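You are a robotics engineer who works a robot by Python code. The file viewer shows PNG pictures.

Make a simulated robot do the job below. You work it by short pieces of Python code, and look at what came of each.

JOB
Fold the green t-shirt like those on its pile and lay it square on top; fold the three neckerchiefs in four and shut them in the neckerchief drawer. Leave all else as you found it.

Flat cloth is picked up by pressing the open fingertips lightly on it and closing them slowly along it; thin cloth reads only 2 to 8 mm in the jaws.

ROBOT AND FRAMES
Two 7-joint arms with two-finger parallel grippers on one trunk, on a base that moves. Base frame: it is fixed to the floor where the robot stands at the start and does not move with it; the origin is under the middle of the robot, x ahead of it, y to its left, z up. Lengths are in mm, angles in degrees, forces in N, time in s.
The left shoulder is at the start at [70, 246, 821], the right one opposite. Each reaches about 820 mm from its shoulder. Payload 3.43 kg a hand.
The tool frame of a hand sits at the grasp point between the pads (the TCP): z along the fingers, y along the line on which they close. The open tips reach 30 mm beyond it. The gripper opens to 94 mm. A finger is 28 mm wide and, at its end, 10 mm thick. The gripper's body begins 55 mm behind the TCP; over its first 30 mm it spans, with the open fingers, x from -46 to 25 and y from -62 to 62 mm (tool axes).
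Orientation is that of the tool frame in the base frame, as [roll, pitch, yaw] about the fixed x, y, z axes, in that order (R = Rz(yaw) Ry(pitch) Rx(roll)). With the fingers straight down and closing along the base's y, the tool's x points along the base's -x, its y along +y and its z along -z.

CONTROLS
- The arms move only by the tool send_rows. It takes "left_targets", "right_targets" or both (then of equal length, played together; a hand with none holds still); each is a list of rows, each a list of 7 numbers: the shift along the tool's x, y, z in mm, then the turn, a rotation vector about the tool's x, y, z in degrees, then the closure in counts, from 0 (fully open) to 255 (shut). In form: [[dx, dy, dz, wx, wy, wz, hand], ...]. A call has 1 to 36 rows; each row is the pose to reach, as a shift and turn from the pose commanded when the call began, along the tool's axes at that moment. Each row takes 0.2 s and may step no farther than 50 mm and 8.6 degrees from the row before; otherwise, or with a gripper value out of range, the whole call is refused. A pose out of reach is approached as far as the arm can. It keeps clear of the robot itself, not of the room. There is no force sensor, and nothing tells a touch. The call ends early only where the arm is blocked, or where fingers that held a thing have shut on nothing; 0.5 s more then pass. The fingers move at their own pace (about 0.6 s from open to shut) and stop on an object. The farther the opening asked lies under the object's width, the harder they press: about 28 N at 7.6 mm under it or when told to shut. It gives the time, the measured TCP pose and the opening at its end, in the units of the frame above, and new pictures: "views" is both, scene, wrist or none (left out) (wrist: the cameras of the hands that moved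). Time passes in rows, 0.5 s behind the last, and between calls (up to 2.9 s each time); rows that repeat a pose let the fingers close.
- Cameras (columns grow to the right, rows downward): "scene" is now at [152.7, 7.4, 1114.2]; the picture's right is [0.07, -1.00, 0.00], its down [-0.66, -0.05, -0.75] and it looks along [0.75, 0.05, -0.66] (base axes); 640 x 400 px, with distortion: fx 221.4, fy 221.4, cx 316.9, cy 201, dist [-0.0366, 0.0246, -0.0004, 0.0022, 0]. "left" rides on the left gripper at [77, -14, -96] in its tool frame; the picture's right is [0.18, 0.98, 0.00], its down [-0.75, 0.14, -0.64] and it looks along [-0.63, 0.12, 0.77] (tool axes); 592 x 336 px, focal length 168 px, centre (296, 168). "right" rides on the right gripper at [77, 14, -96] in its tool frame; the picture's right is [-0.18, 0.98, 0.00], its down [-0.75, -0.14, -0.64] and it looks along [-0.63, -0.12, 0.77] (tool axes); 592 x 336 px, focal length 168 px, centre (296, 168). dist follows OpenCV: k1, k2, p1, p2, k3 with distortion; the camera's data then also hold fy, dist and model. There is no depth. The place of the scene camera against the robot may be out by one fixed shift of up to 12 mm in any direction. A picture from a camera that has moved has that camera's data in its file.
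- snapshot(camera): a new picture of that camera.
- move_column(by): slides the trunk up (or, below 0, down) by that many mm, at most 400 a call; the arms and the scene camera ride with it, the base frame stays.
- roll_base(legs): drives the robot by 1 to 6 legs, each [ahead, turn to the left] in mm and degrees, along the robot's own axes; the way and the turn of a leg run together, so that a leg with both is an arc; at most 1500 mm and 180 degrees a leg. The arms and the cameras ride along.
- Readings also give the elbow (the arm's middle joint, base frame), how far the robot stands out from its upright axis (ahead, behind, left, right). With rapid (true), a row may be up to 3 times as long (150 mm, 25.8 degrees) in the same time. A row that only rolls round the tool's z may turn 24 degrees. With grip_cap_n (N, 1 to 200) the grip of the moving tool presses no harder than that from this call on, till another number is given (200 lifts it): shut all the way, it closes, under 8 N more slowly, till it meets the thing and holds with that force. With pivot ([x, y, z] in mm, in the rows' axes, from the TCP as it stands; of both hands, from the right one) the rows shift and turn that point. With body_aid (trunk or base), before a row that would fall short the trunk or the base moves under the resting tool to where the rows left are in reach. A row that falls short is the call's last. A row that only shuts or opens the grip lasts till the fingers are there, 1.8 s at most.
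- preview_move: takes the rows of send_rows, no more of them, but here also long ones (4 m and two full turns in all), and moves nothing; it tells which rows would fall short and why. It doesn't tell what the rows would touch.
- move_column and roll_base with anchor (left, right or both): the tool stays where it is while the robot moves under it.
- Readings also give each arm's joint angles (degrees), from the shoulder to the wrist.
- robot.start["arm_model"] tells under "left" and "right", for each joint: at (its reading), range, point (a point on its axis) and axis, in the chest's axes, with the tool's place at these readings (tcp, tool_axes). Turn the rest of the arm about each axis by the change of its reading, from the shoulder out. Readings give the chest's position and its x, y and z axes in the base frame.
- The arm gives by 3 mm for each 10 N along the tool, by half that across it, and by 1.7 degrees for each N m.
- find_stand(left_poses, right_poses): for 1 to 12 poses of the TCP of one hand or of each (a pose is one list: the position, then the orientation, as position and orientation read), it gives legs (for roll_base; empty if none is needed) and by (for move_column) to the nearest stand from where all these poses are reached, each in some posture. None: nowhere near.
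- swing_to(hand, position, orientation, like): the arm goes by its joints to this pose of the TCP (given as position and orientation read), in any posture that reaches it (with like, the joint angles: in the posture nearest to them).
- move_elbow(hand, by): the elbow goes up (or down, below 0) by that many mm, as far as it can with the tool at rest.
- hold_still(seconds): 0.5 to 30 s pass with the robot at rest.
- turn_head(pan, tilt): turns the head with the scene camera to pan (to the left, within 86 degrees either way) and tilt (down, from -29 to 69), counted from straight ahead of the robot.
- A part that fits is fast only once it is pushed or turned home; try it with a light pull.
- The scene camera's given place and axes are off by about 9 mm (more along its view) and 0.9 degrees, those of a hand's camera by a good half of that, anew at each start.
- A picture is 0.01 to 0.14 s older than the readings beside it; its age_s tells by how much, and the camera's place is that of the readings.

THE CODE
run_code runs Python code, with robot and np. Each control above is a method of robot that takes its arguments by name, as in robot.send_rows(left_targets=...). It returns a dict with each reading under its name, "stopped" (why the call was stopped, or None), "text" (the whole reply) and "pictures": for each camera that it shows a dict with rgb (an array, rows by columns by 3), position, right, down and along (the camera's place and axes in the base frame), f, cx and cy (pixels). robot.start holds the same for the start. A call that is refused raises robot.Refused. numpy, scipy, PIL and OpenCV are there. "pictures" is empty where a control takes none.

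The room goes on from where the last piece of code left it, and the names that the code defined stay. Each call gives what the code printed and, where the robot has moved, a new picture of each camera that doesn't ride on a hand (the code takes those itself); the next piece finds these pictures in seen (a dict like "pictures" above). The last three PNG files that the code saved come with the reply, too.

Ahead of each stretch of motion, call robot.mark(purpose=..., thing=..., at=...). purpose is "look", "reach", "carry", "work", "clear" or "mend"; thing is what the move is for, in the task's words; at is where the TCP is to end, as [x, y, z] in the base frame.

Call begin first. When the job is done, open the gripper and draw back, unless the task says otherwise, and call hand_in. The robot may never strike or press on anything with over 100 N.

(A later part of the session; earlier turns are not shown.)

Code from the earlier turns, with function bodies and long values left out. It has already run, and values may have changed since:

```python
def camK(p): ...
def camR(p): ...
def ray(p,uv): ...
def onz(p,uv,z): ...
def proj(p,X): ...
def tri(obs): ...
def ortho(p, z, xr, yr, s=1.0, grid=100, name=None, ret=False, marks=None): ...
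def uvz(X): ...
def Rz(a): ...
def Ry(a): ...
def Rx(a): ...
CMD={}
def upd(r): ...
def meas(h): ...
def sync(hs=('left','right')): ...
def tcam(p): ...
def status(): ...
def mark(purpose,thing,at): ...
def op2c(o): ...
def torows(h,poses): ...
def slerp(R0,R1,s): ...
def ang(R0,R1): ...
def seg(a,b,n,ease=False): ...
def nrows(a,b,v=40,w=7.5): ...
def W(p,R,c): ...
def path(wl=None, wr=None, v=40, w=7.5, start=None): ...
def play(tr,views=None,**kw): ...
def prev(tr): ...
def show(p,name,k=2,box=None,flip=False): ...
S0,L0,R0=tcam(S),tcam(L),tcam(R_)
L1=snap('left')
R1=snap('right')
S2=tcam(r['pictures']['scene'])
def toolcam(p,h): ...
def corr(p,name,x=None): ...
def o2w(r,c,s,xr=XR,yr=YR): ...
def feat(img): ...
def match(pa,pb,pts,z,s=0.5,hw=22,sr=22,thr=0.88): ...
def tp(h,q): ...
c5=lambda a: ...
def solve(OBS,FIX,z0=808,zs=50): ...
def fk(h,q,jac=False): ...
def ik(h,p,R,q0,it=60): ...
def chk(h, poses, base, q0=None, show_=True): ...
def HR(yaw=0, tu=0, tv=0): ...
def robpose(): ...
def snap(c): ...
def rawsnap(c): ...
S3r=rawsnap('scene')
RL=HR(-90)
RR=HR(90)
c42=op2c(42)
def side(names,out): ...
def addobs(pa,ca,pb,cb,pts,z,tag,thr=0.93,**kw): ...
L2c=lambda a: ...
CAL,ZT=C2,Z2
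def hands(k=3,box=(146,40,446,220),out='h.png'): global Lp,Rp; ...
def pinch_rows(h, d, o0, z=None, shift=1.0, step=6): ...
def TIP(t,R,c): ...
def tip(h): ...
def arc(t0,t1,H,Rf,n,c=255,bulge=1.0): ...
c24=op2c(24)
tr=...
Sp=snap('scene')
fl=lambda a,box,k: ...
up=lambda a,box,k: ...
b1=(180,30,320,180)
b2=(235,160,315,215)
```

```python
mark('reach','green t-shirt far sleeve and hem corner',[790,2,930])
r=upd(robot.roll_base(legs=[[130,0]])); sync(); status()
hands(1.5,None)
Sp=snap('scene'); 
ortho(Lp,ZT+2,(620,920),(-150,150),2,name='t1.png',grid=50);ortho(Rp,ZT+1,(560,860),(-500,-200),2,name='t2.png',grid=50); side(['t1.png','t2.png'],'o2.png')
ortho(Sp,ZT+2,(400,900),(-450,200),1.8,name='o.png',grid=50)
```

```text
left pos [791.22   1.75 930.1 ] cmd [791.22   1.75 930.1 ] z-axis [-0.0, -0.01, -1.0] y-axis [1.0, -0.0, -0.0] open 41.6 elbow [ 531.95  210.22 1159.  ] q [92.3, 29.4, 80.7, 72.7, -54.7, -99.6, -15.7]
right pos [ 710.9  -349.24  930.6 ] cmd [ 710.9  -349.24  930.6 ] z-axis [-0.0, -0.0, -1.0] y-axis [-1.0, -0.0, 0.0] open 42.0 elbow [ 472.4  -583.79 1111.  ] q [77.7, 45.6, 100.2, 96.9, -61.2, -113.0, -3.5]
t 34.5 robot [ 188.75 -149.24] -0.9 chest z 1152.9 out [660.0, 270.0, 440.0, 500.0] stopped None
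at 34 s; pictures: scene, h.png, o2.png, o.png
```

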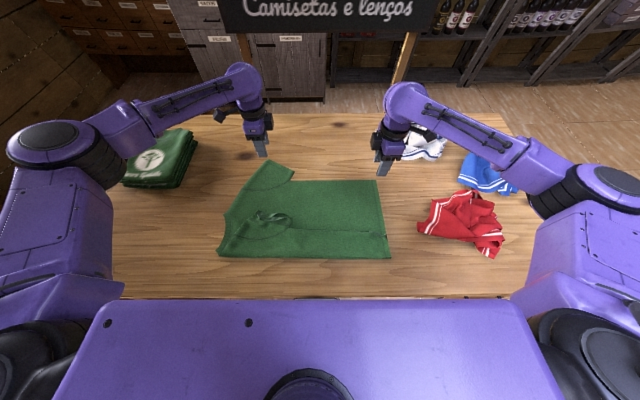

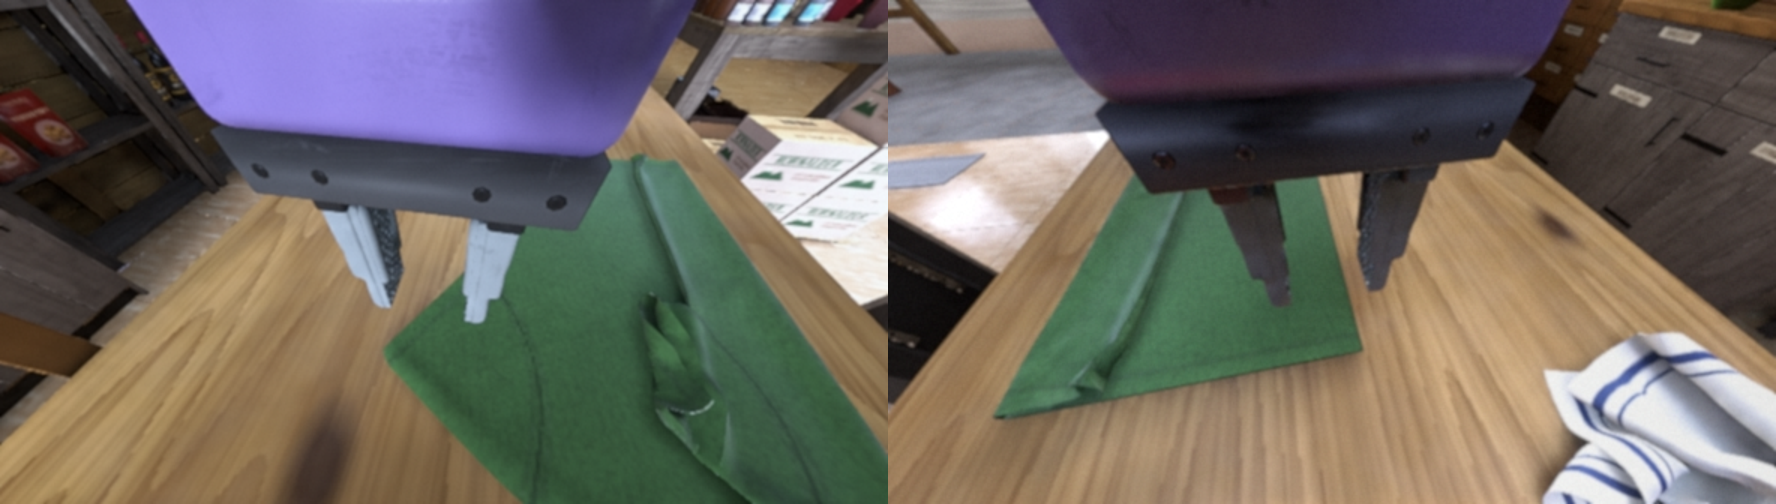

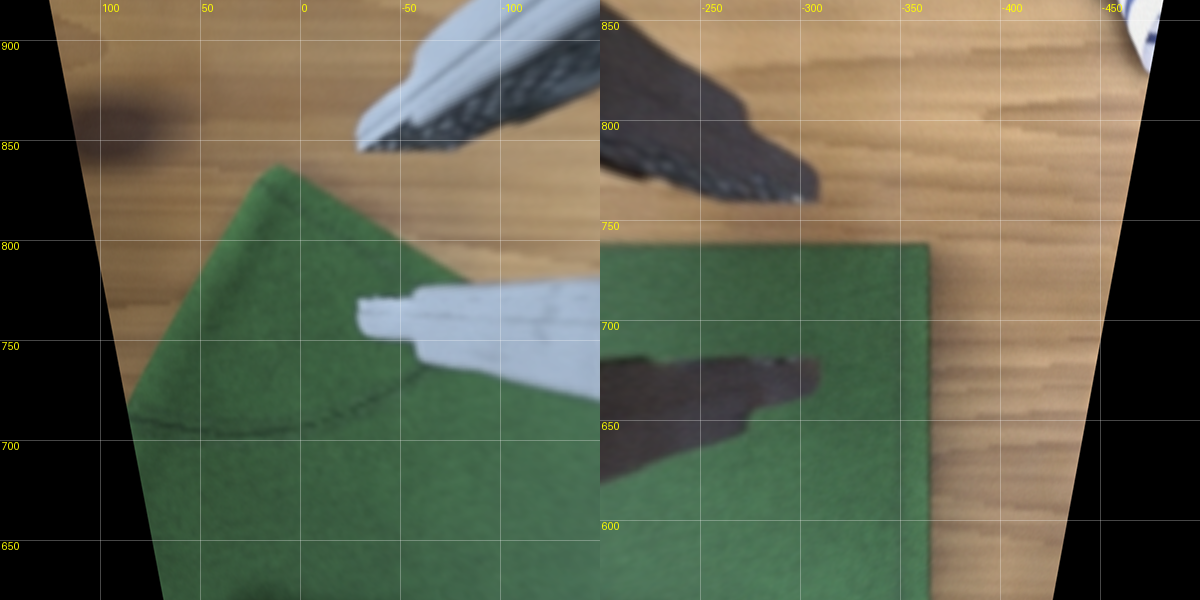

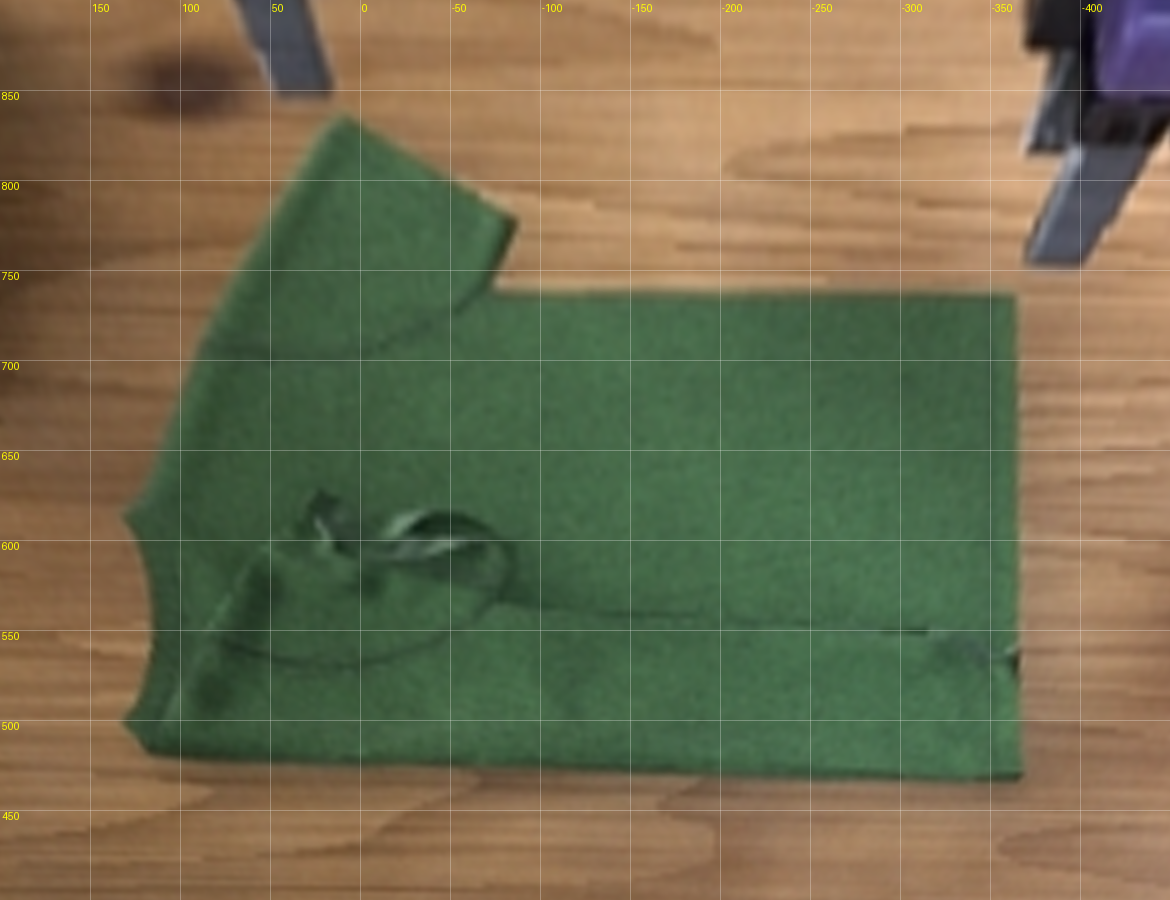

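```python
c36=op2c(36)
tr=path([W([805,6,843],RL,c36),W([805,6,830.5],RL,c36),W([805,6,830.5],RL,c36)],[W([714,-348,843],RR,c36),W([714,-348,830.5],RR,c36),W([714,-348,830.5],RR,c36)],v=[30,7,-1])
for h in tr: tr[h]+=pinch_rows(tr[h][-1],[-1,0,0],36,831)
print(prev(tr))
mark('reach','green t-shirt far sleeve and hem corner',tr['left'][-1][0])
r=play(tr); status(); hands()
```

```text
every row is in reach
left pos [791.04   5.86 833.1 ] cmd [789.5   6.  831. ] z-axis [0.01, -0.0, -1.0] y-axis [1.0, -0.0, 0.01] open 4.8 elbow [ 533.38  200.98 1116.  ] q [83.6, 27.3, 77.7, 68.3, -64.4, -87.4, -21.9]
right pos [ 699.67 -347.73  833.2 ] cmd [ 698.5 -348.   831. ] z-axis [0.01, -0.0, -1.0] y-axis [-1.0, -0.0, -0.01] open 6.5 elbow [ 462.83 -580.72 1070.  ] q [67.6, 44.9, 97.6, 95.6, -76.0, -100.1, -9.6]
t 37.2 robot [ 188.75 -149.24] -0.9 chest z 1152.7 out [660.0, 270.0, 430.0, 500.0] stopped None
at 37 s; pictures: scene, h.png
```

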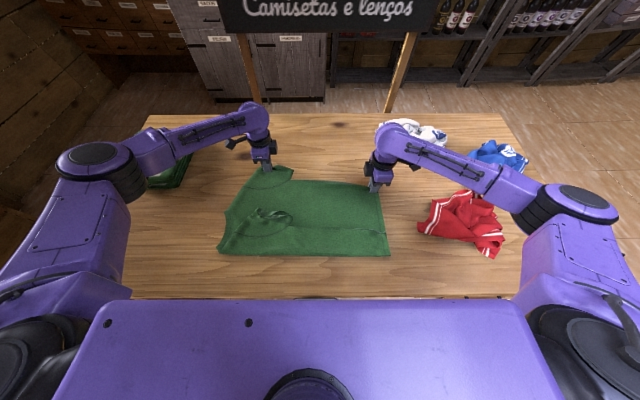

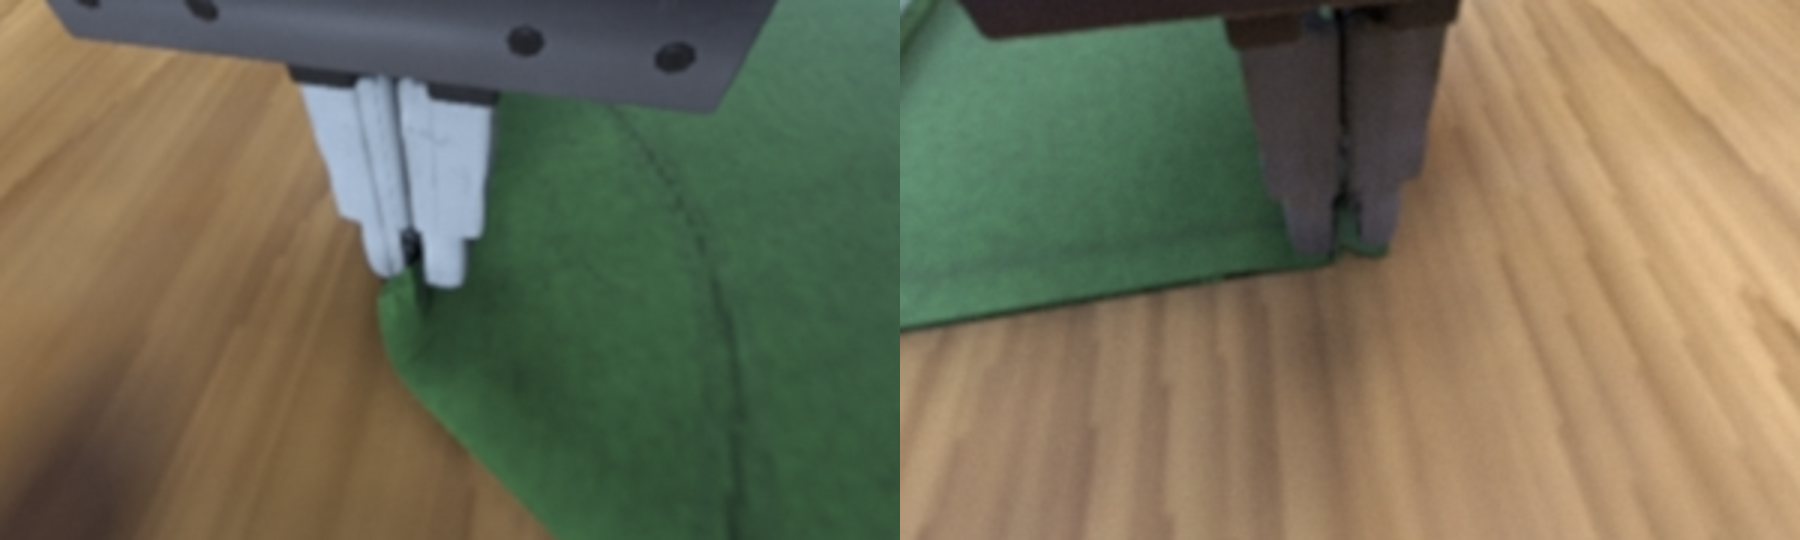

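```python
N=15
tr={'left':arc(tip('left'),[548,4,830],88,lambda s:HR(-90,20*s),N),'right':arc(tip('right'),[613,-348,819],32,lambda s:HR(90,42*s),N)}
t=prev(tr);print(t)
if 'every row' in t:
    mark('work','green t-shirt: fold far side in',tr['left'][-1][0])
    r=play(tr); status(); hands(1.5,None)
    Sp=snap('scene'); ortho(Sp,ZT+4,(400,900),(-450,200),1.8,name='o.png',grid=50)
```

```text
every row is in reach
left pos [538.17   3.6  858.3 ] cmd [537.74   4.   858.19] z-axis [0.34, -0.0, -0.94] y-axis [0.94, 0.0, 0.34] open 4.7 elbow [ 448.93  322.76 1139.  ] q [90.4, 56.6, 63.0, 143.1, -105.9, -89.7, 32.5]
right pos [ 593.67 -347.77  841.4 ] cmd [ 592.93 -348.    841.29] z-axis [0.67, 0.0, -0.74] y-axis [-0.74, -0.0, -0.67] open 4.0 elbow [ 359.24 -653.44 1070.  ] q [53.2, 68.2, 88.0, 139.7, -145.9, -84.2, 21.3]
t 40.8 robot [ 188.75 -149.24] -0.9 chest z 1151.3 out [440.0, 270.0, 540.0, 560.0] stopped None
at 41 s; pictures: scene, h.png, o.png
```

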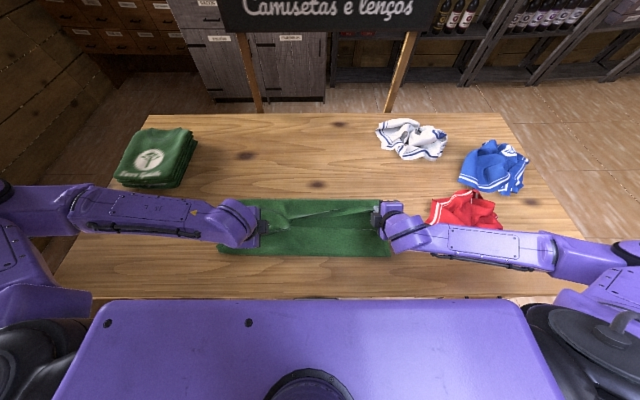

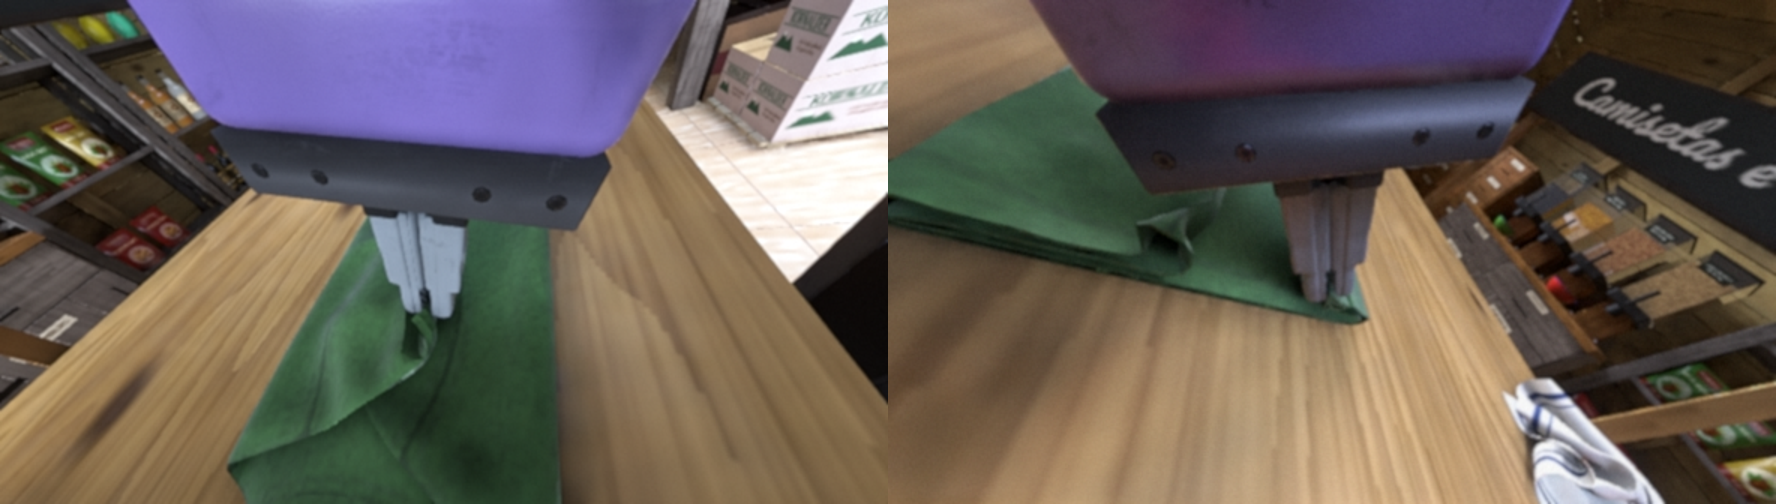

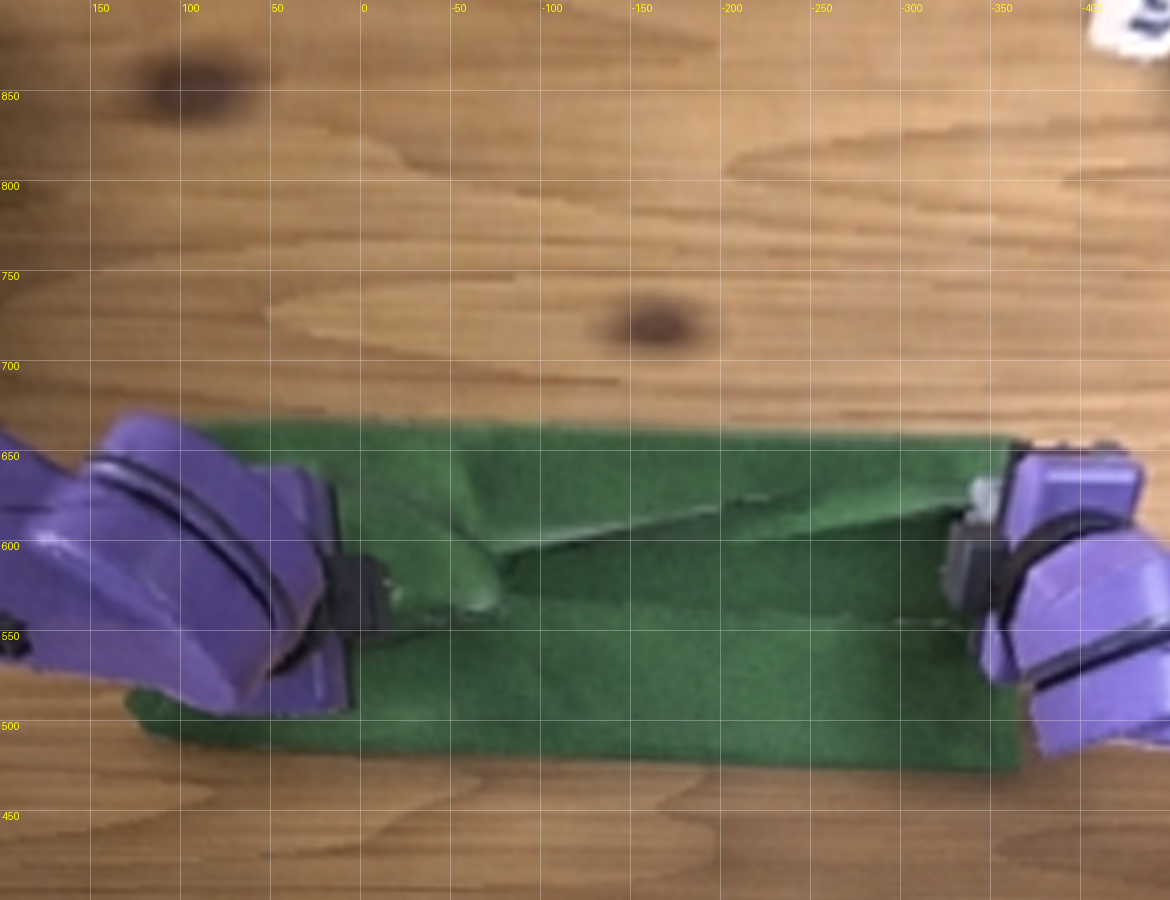

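```python
c18=op2c(18)
tr=path([TIP([543,4,822],HR(-90,14),255),TIP([537,4,819],HR(-90,10),c18),TIP([492,4,817],HR(-90,-5),c18),TIP([500,-10,910],HR(-90,-10),c36)],
        [TIP([611,-348,816],HR(90,30),255),TIP([605,-348,814],HR(90,20),c18),TIP([570,-348,812],HR(90,5),c18),TIP([560,-400,910],HR(90,0),c36)],v=[-2,-3,11,30])
t=prev(tr);print(t)
if 'every row' in t:
    mark('clear','green t-shirt: let go of far side',tr['left'][-1][0])
    r=play(tr); status(); hands(1.5,None)
    Sp=snap('scene'); ortho(Sp,ZT+4,(400,900),(-450,200),1.8,name='o.png',grid=50)
```

```text
every row is in reach
left pos [505.41 -10.06 939.7 ] cmd [505.21 -10.   939.54] z-axis [-0.17, 0.0, -0.99] y-axis [0.99, 0.0, -0.17] open 35.9 elbow [ 459.9   310.36 1188.  ] q [103.2, 53.2, 72.3, 135.1, -49.8, -97.6, 19.7]
right pos [ 560.3  -399.67  939.9 ] cmd [ 560. -400.  940.] z-axis [0.01, 0.0, -1.0] y-axis [-1.0, 0.0, -0.01] open 35.8 elbow [ 355.49 -667.08 1131.  ] q [75.9, 74.4, 100.5, 133.3, -59.8, -109.5, 2.9]
t 44.0 robot [ 188.75 -149.24] -0.9 chest z 1151.3 out [430.0, 270.0, 530.0, 580.0] stopped None
at 44 s; pictures: scene, h.png, o.png
```

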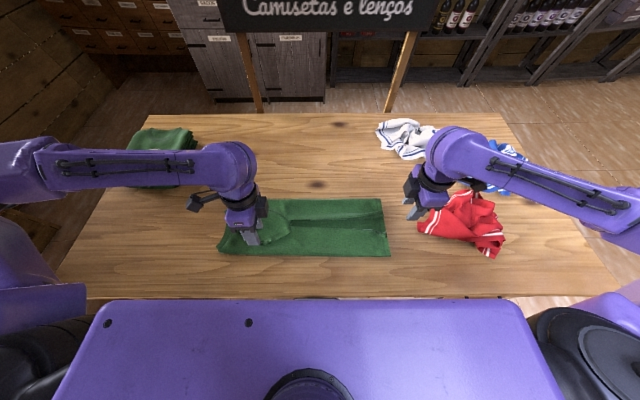

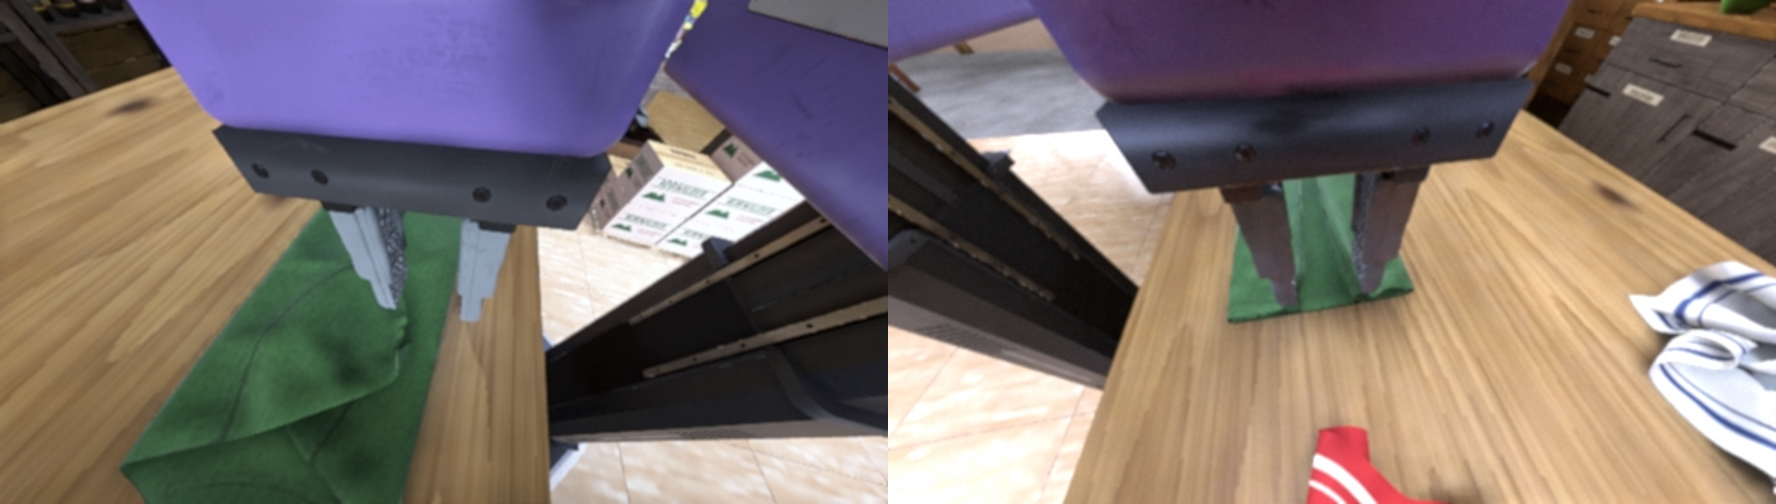

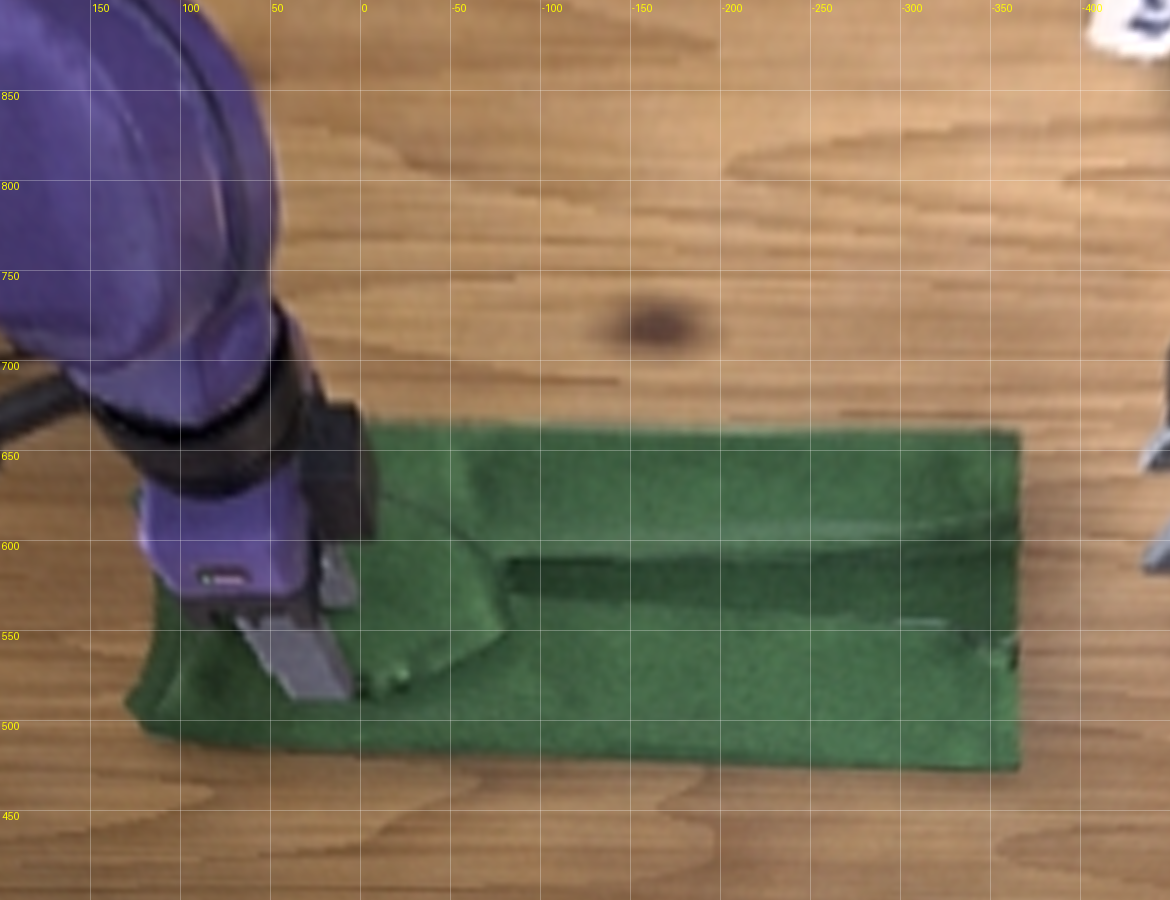

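```python
S4=Sp
views={'S0':corr(S0,'scene'),'S2':corr(S2,'scene'),'S3':corr(S3r,'scene'),'L1':corr(L1,'left'),'R1':corr(R1,'right')}
S5=None
names=[]
for i,(k,p) in enumerate(views.items()):
    if k=='R1': continue
    ortho(p,858,(660,1020),(260,560),1.5,name=f't{i}.png',grid=50); names.append(f't{i}.png')
side(names,'o.png')
names=[]
for i,(k,p) in enumerate(views.items()):
    if k=='R1': continue
    ortho(p,805,(660,1020),(260,560),1.5,name=f't{i}.png',grid=50); names.append(f't{i}.png')
side(names,'o2.png')
```

```text
at 44 s; pictures: o.png, o2.png
```

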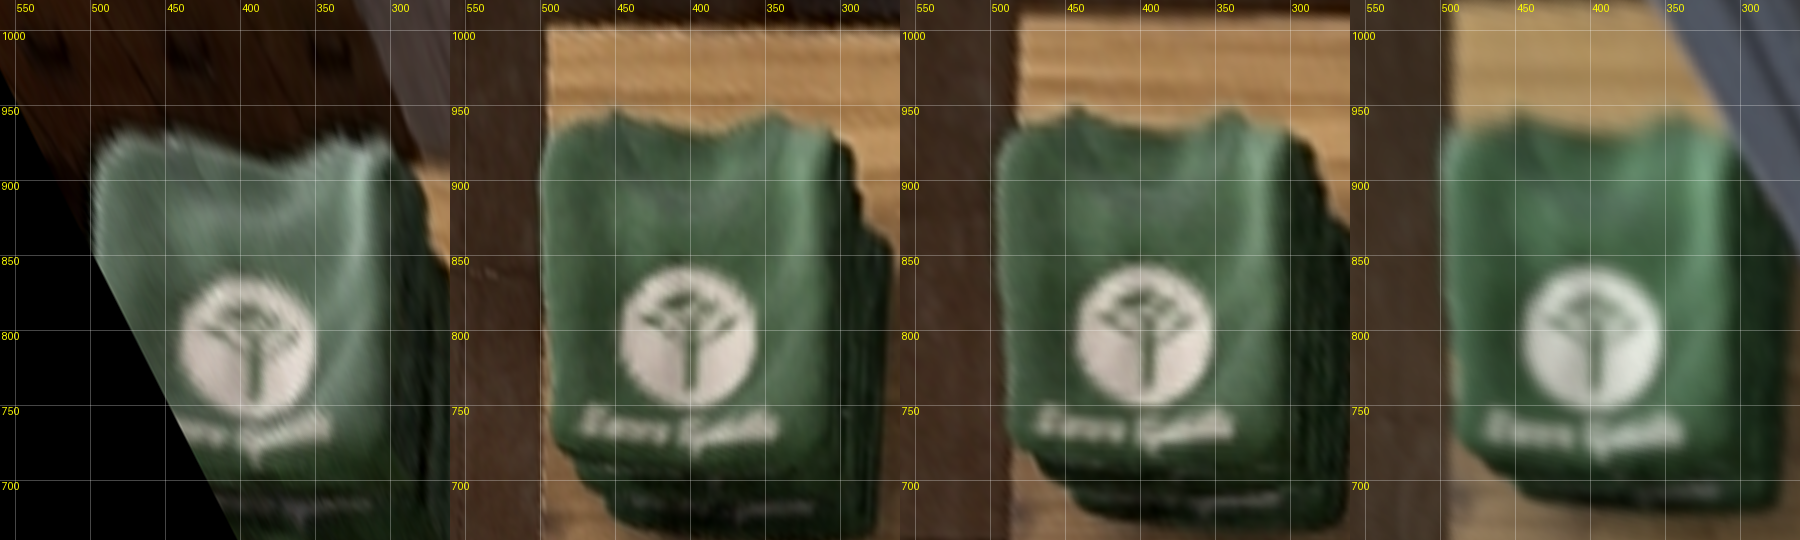

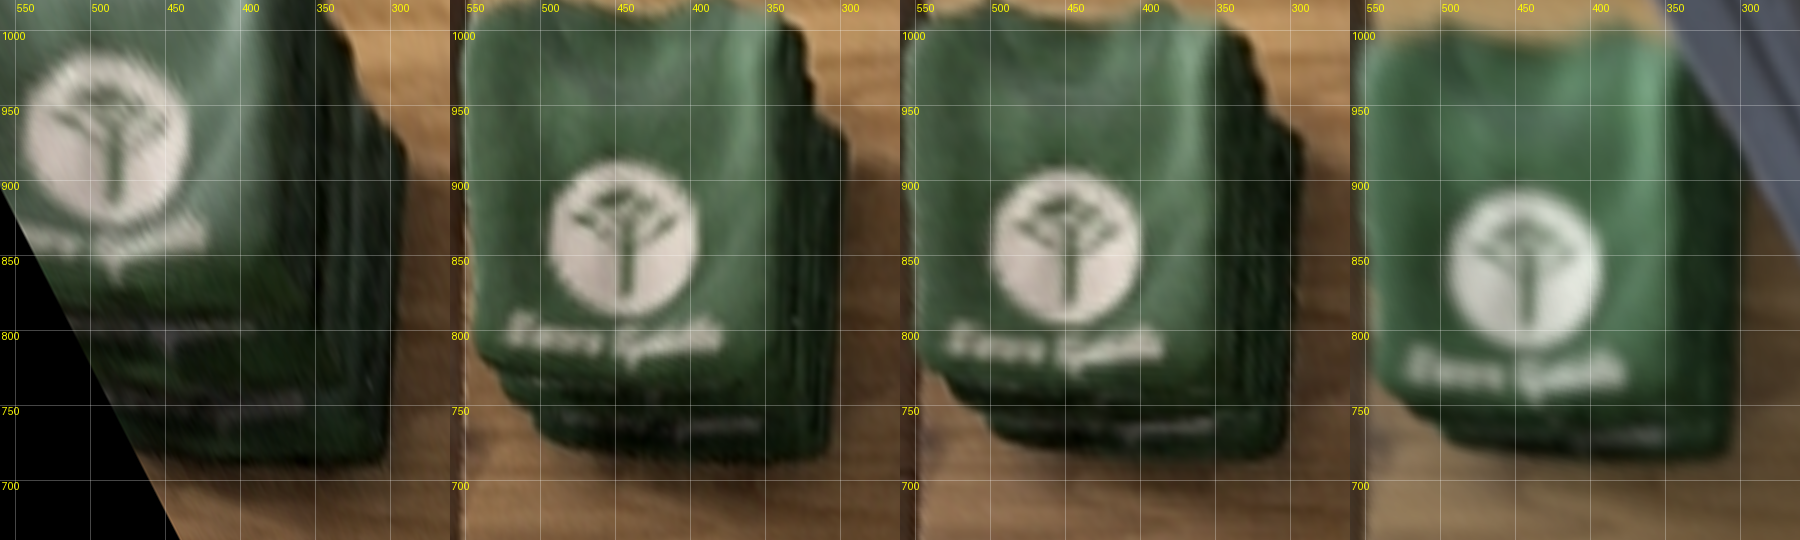

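```python
RL2=HR(-180); RR2=HR(0)
def smooth(tr,k=1):
    out={}
    for h,x in tr.items():
        pts=[CMD[h][0]]+[a[0] for a in x]; P_=np.array(pts)
        for _ in range(k): P_[1:-1]=0.25*P_[:-2]+0.5*P_[1:-1]+0.25*P_[2:]
        out[h]=[(P_[i+1],a[1],a[2]) for i,a in enumerate(x)]
    return out
tr=smooth(path([W([665,-175,930],HR(-145),c36),W([643,-343,872],RL2,c36)],[W([492,-370,915],HR(28),c36),W([490,-343,872],RR2,c36)],v=35),2)
t=prev(tr);print(len(tr['left']),t)
if 'every row' in t:
    mark('reach','green t-shirt hem corners',tr['left'][-1][0])
    r=play(tr); status(); hands(1.5,None)
    ortho(Lp,ZT+5,(520,720),(-450,-250),3,name='t1.png',grid=50);ortho(Rp,ZT+5,(420,620),(-450,-250),3,name='t2.png',grid=50); side(['t1.png','t2.png'],'o2.png')
```

```text
15 right hand would fall short: row 9, 10, 11, 12 (row 9: joint 4 at its end (1 is at the shoulder); short by 9.0 mm and 7.0 degrees; another posture of the arm reaches the last pose; with body_aid the robot looks for a place from which the rows are in reach)
at 44 s; pictures: scene
```

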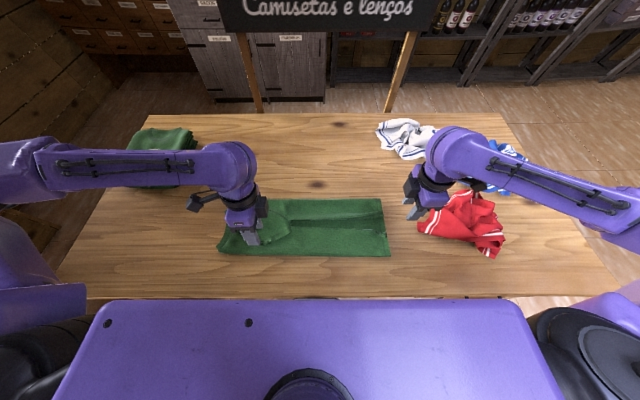

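```python
tr=smooth(path([W([672,-175,925],HR(-145),c36),W([643,-343,860],RL2,c36)],[W([500,-350,880],HR(28,-3),c36),W([491,-343,860],RR2,c36)],v=35),2)
t=prev(tr);print(len(tr['left']),t)
if 'every row' in t:
    mark('reach','green t-shirt hem corners',tr['left'][-1][0])
    r=play(tr); status(); hands(1.5,None)
    ortho(Lp,ZT+5,(520,720),(-450,-250),3,name='t1.png',grid=50);ortho(Rp,ZT+5,(420,620),(-450,-250),3,name='t2.png',grid=50); side(['t1.png','t2.png'],'o2.png')
```

```text
15 every row is in reach
left pos [ 643.64 -342.67  859.8 ] cmd [ 643. -343.  860.] z-axis [0.0, 0.01, -1.0] y-axis [0.0, -1.0, -0.01] open 35.9 elbow [ 515.19  -36.46 1096.  ] q [77.8, -20.9, 86.0, 49.5, -68.3, -100.1, -76.8]
right pos [ 491.18 -343.22  859.7 ] cmd [ 491. -343.  860.] z-axis [-0.0, 0.0, -1.0] y-axis [0.0, 1.0, 0.0] open 35.8 elbow [ 376.3  -654.32 1104.  ] q [69.3, 68.3, 87.0, 142.1, -81.8, -99.4, 105.2]
t 47.7 robot [ 188.75 -149.24] -0.9 chest z 1152.8 out [560.0, 270.0, 320.0, 570.0] stopped None
at 48 s; pictures: scene, h.png, o2.png
```

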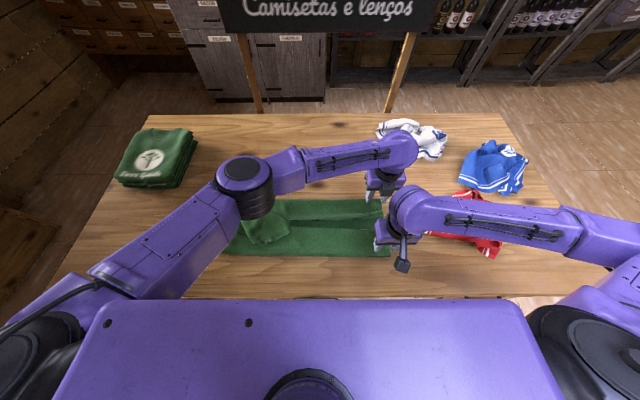

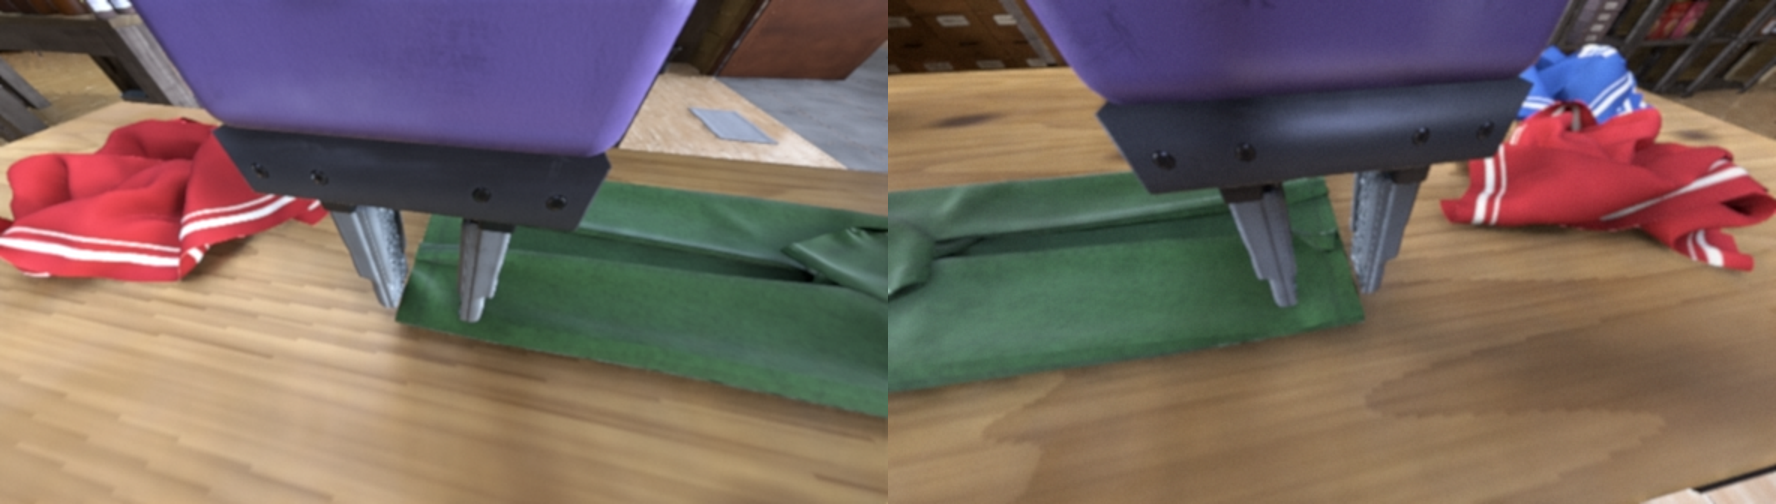

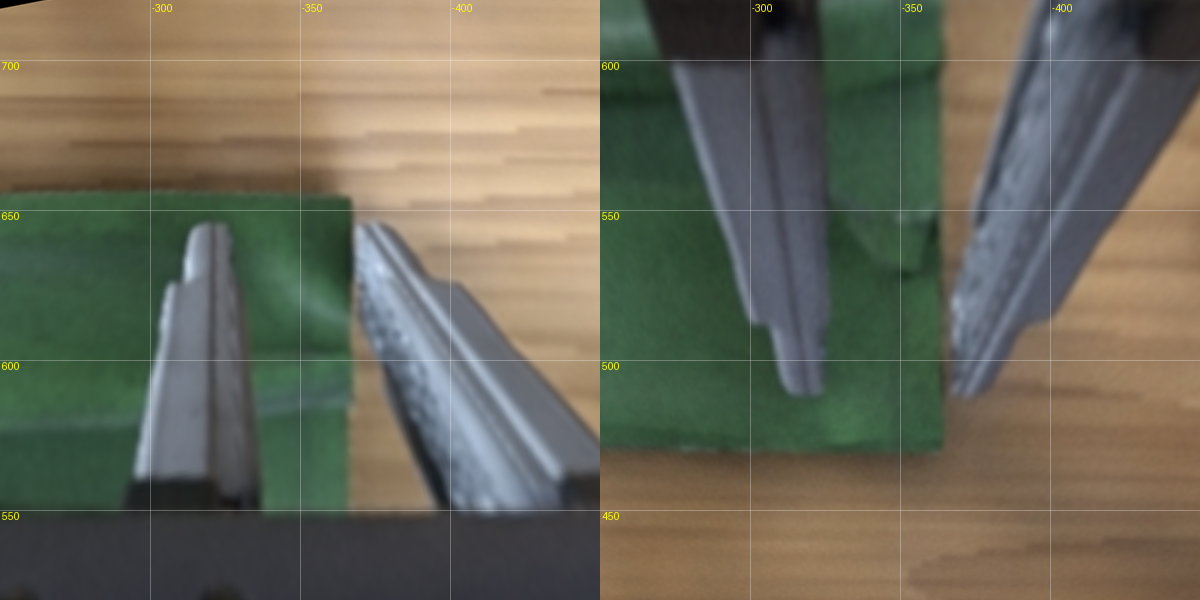

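```python
tr=path([W([638,-342,843],RL2,c36),W([638,-342,833],RL2,c36),W([638,-342,833],RL2,c36)],[W([488,-341,843],RR2,c36),W([488,-341,833],RR2,c36),W([488,-341,833],RR2,c36)],v=[20,6,-1])
for h in tr: tr[h]+=pinch_rows(tr[h][-1],[0,1,0],36,833)
print(prev(tr))
mark('reach','green t-shirt hem corners',tr['left'][-1][0])
r=play(tr); status(); hands()
```

```text
every row is in reach
left pos [ 637.48 -328.    835.  ] cmd [ 638.  -326.5  833. ] z-axis [0.0, -0.01, -1.0] y-axis [-0.0, -1.0, 0.01] open 5.3 elbow [ 520.02  -17.84 1082.  ] q [75.0, -16.7, 84.8, 55.0, -71.8, -97.0, -76.5]
right pos [ 488.04 -326.37  835.5 ] cmd [ 488.  -325.5  833. ] z-axis [0.0, -0.01, -1.0] y-axis [0.0, 1.0, -0.01] open 8.2 elbow [ 392.65 -641.8  1085.  ] q [64.8, 63.2, 86.3, 139.5, -87.3, -99.1, 108.2]
t 49.9 robot [ 188.75 -149.24] -0.9 chest z 1153.7 out [560.0, 270.0, 310.0, 560.0] stopped None
at 50 s; pictures: scene, h.png
```

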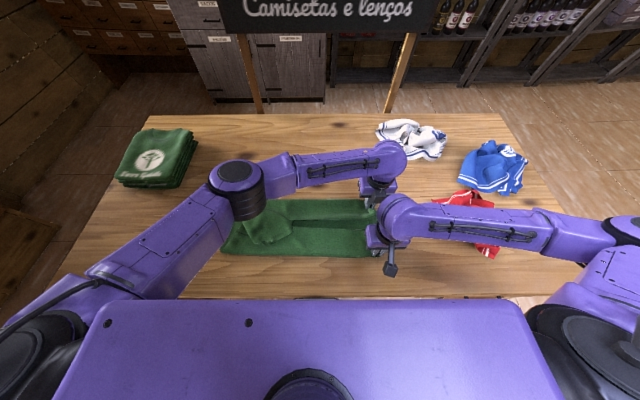

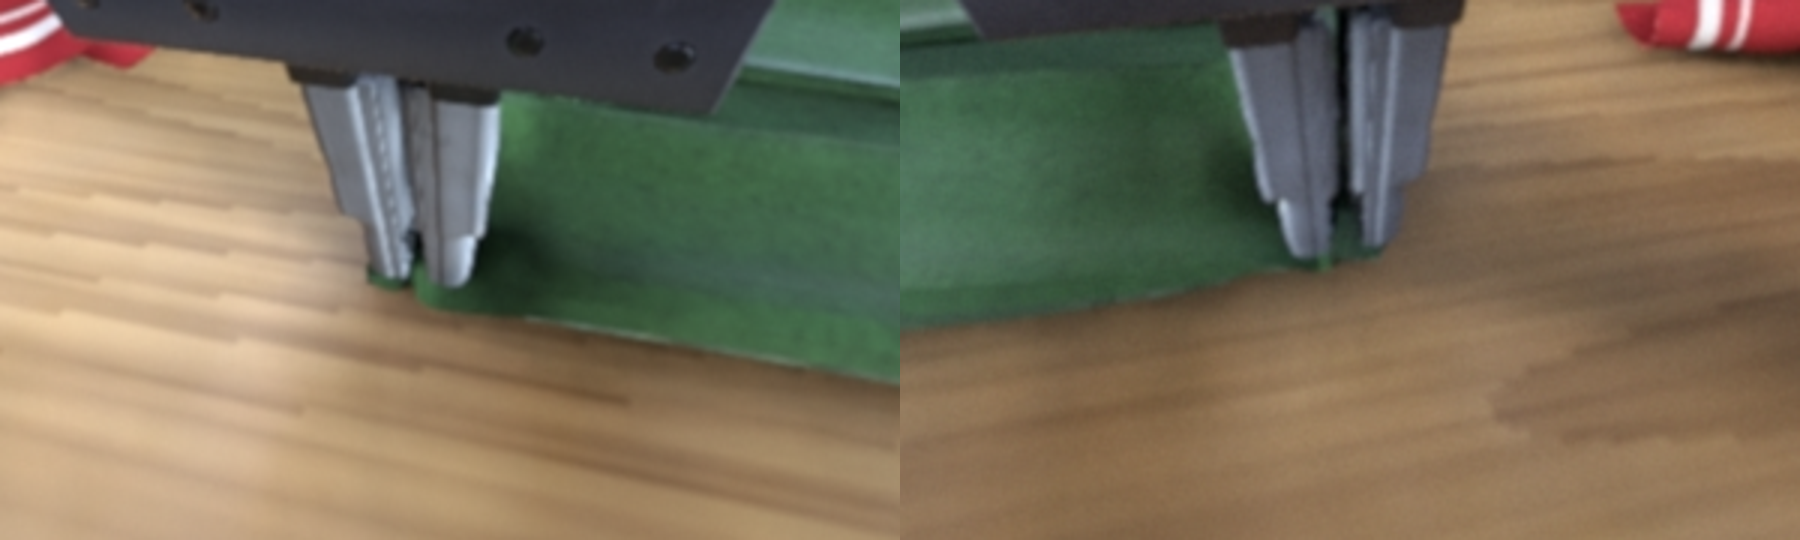

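```python
tr=smooth(path([TIP([644,-122,1003],RL2,255),TIP([650,60,842],HR(-180,0,-12),255)],[TIP([494,-122,1003],RR2,255),TIP([500,60,842],HR(0,0,-12),255)],v=26),1)
t=prev(tr);print(len(tr['left']),t)
if 'every row' in t:
    mark('work','green t-shirt: fold hem up to collar',tr['left'][-1][0])
    r=play(tr); status(); hands(1.5,None)
    Sp=snap('scene'); ortho(Sp,ZT+8,(400,800),(-250,250),2.2,name='o.png',grid=50)
```

```text
22 right hand would fall short: row 21, 22 (row 21: joint 2 at its end (1 is at the shoulder); short by 8.0 mm and 0.0 degrees; no clear posture reaches the last pose from here; with body_aid the robot looks for a place from which the rows are in reach)
at 50 s; pictures: scene
```

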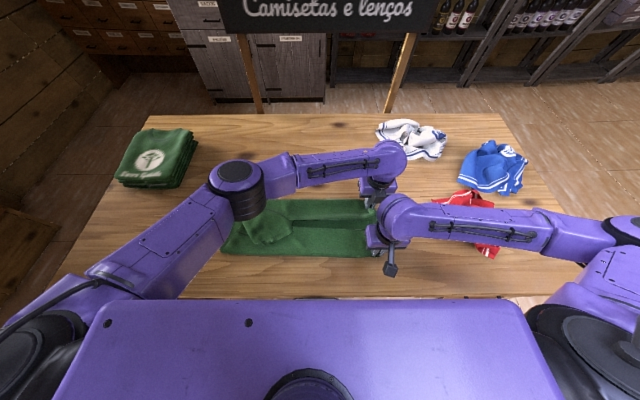

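```python
for tv in(0,6):
    tr=smooth(path([TIP([644,-122,1003],RL2,255),TIP([650,60,842],HR(-180,0,-20),255),TIP([650,100,825],HR(-180,0,-20),255)],[TIP([494,-122,1003],RR2,255),TIP([500,60,842],HR(0,0,tv),255),TIP([500,100,825],HR(0,0,tv),255)],v=26),1)
    print(tv,len(tr['left']),prev(tr))
S3=corr(S3r,'scene'); show(S3,'a.png',6,(90,235,250,300))
print(onz(S3,(210,284),0),onz(S3,(438,283),0))
```

```text
0 24 right hand would fall short: row 23, 24 (row 23: the arm would meet the robot's body; short by 6.0 mm and 0.0 degrees; no clear posture reaches the last pose from here; with body_aid the robot looks for a place from which the rows are in reach)
6 24 right hand would fall short: row 24 (row 24: the arm would meet the robot's body; short by 4.0 mm and 0.0 degrees; no clear posture reaches the last pose from here; with body_aid the robot looks for a place from which the rows are in reach)
[412.13 499.35   0.  ] [ 393.63 -900.42    0.  ]
at 50 s; pictures: scene, a.png
```

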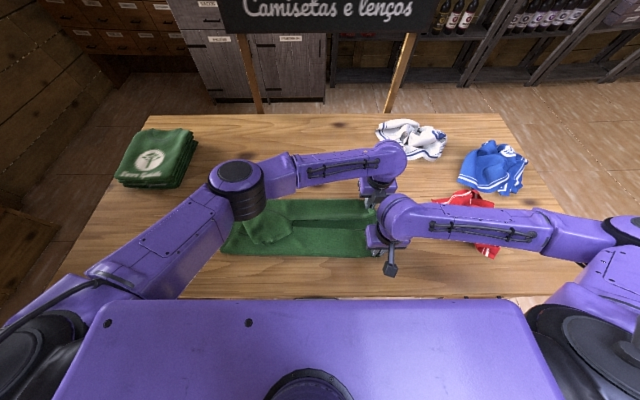

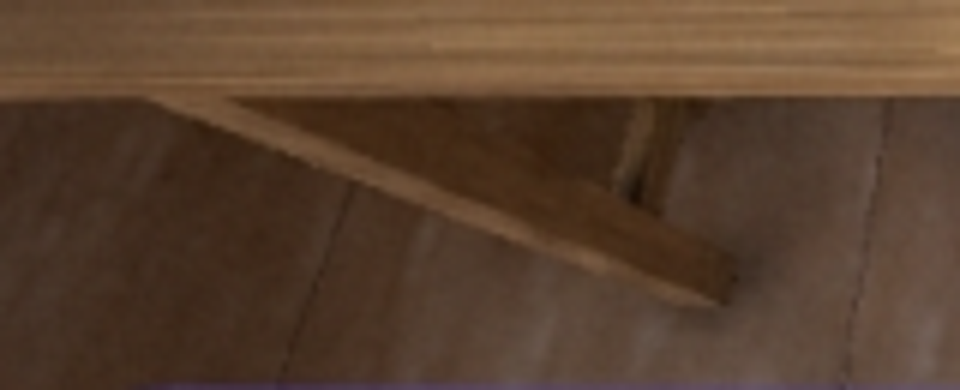

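```python
tr=smooth(path([TIP([644,-122,1003],RL2,255),TIP([650,60,842],HR(-180,0,-15),255)],[TIP([494,-122,1003],RR2,255),TIP([500,60,842],HR(0,0,0),255)],v=26),1)
t=prev(tr);print(len(tr['left']),t)
if 'every row' in t:
    mark('work','green t-shirt: fold hem up to collar',tr['left'][-1][0])
    r=play(tr); status(); hands(1.5,None)
    Sp=snap('scene'); ortho(Sp,ZT+8,(400,800),(-250,250),2.2,name='o.png',grid=50)
```

```text
22 every row is in reach
left pos [650.65  67.67 871.1 ] cmd [650.    67.76 870.98] z-axis [0.0, -0.25, -0.97] y-axis [-0.0, -0.97, 0.25] open 5.0 elbow [ 408.34  344.77 1099.  ] q [66.9, 64.5, 100.0, 112.2, -68.0, -86.4, -108.7]
right pos [500.98  60.01 871.8 ] cmd [500.  60. 872.] z-axis [-0.0, -0.0, -1.0] y-axis [0.0, 1.0, -0.0] open 7.7 elbow [ 513.55 -273.46 1094.  ] q [77.7, -19.7, 83.7, 77.3, -68.3, -103.4, 129.6]
t 54.9 robot [ 188.75 -149.24] -0.9 chest z 1153.2 out [560.0, 270.0, 560.0, 320.0] stopped None
at 55 s; pictures: scene, h.png, o.png
```

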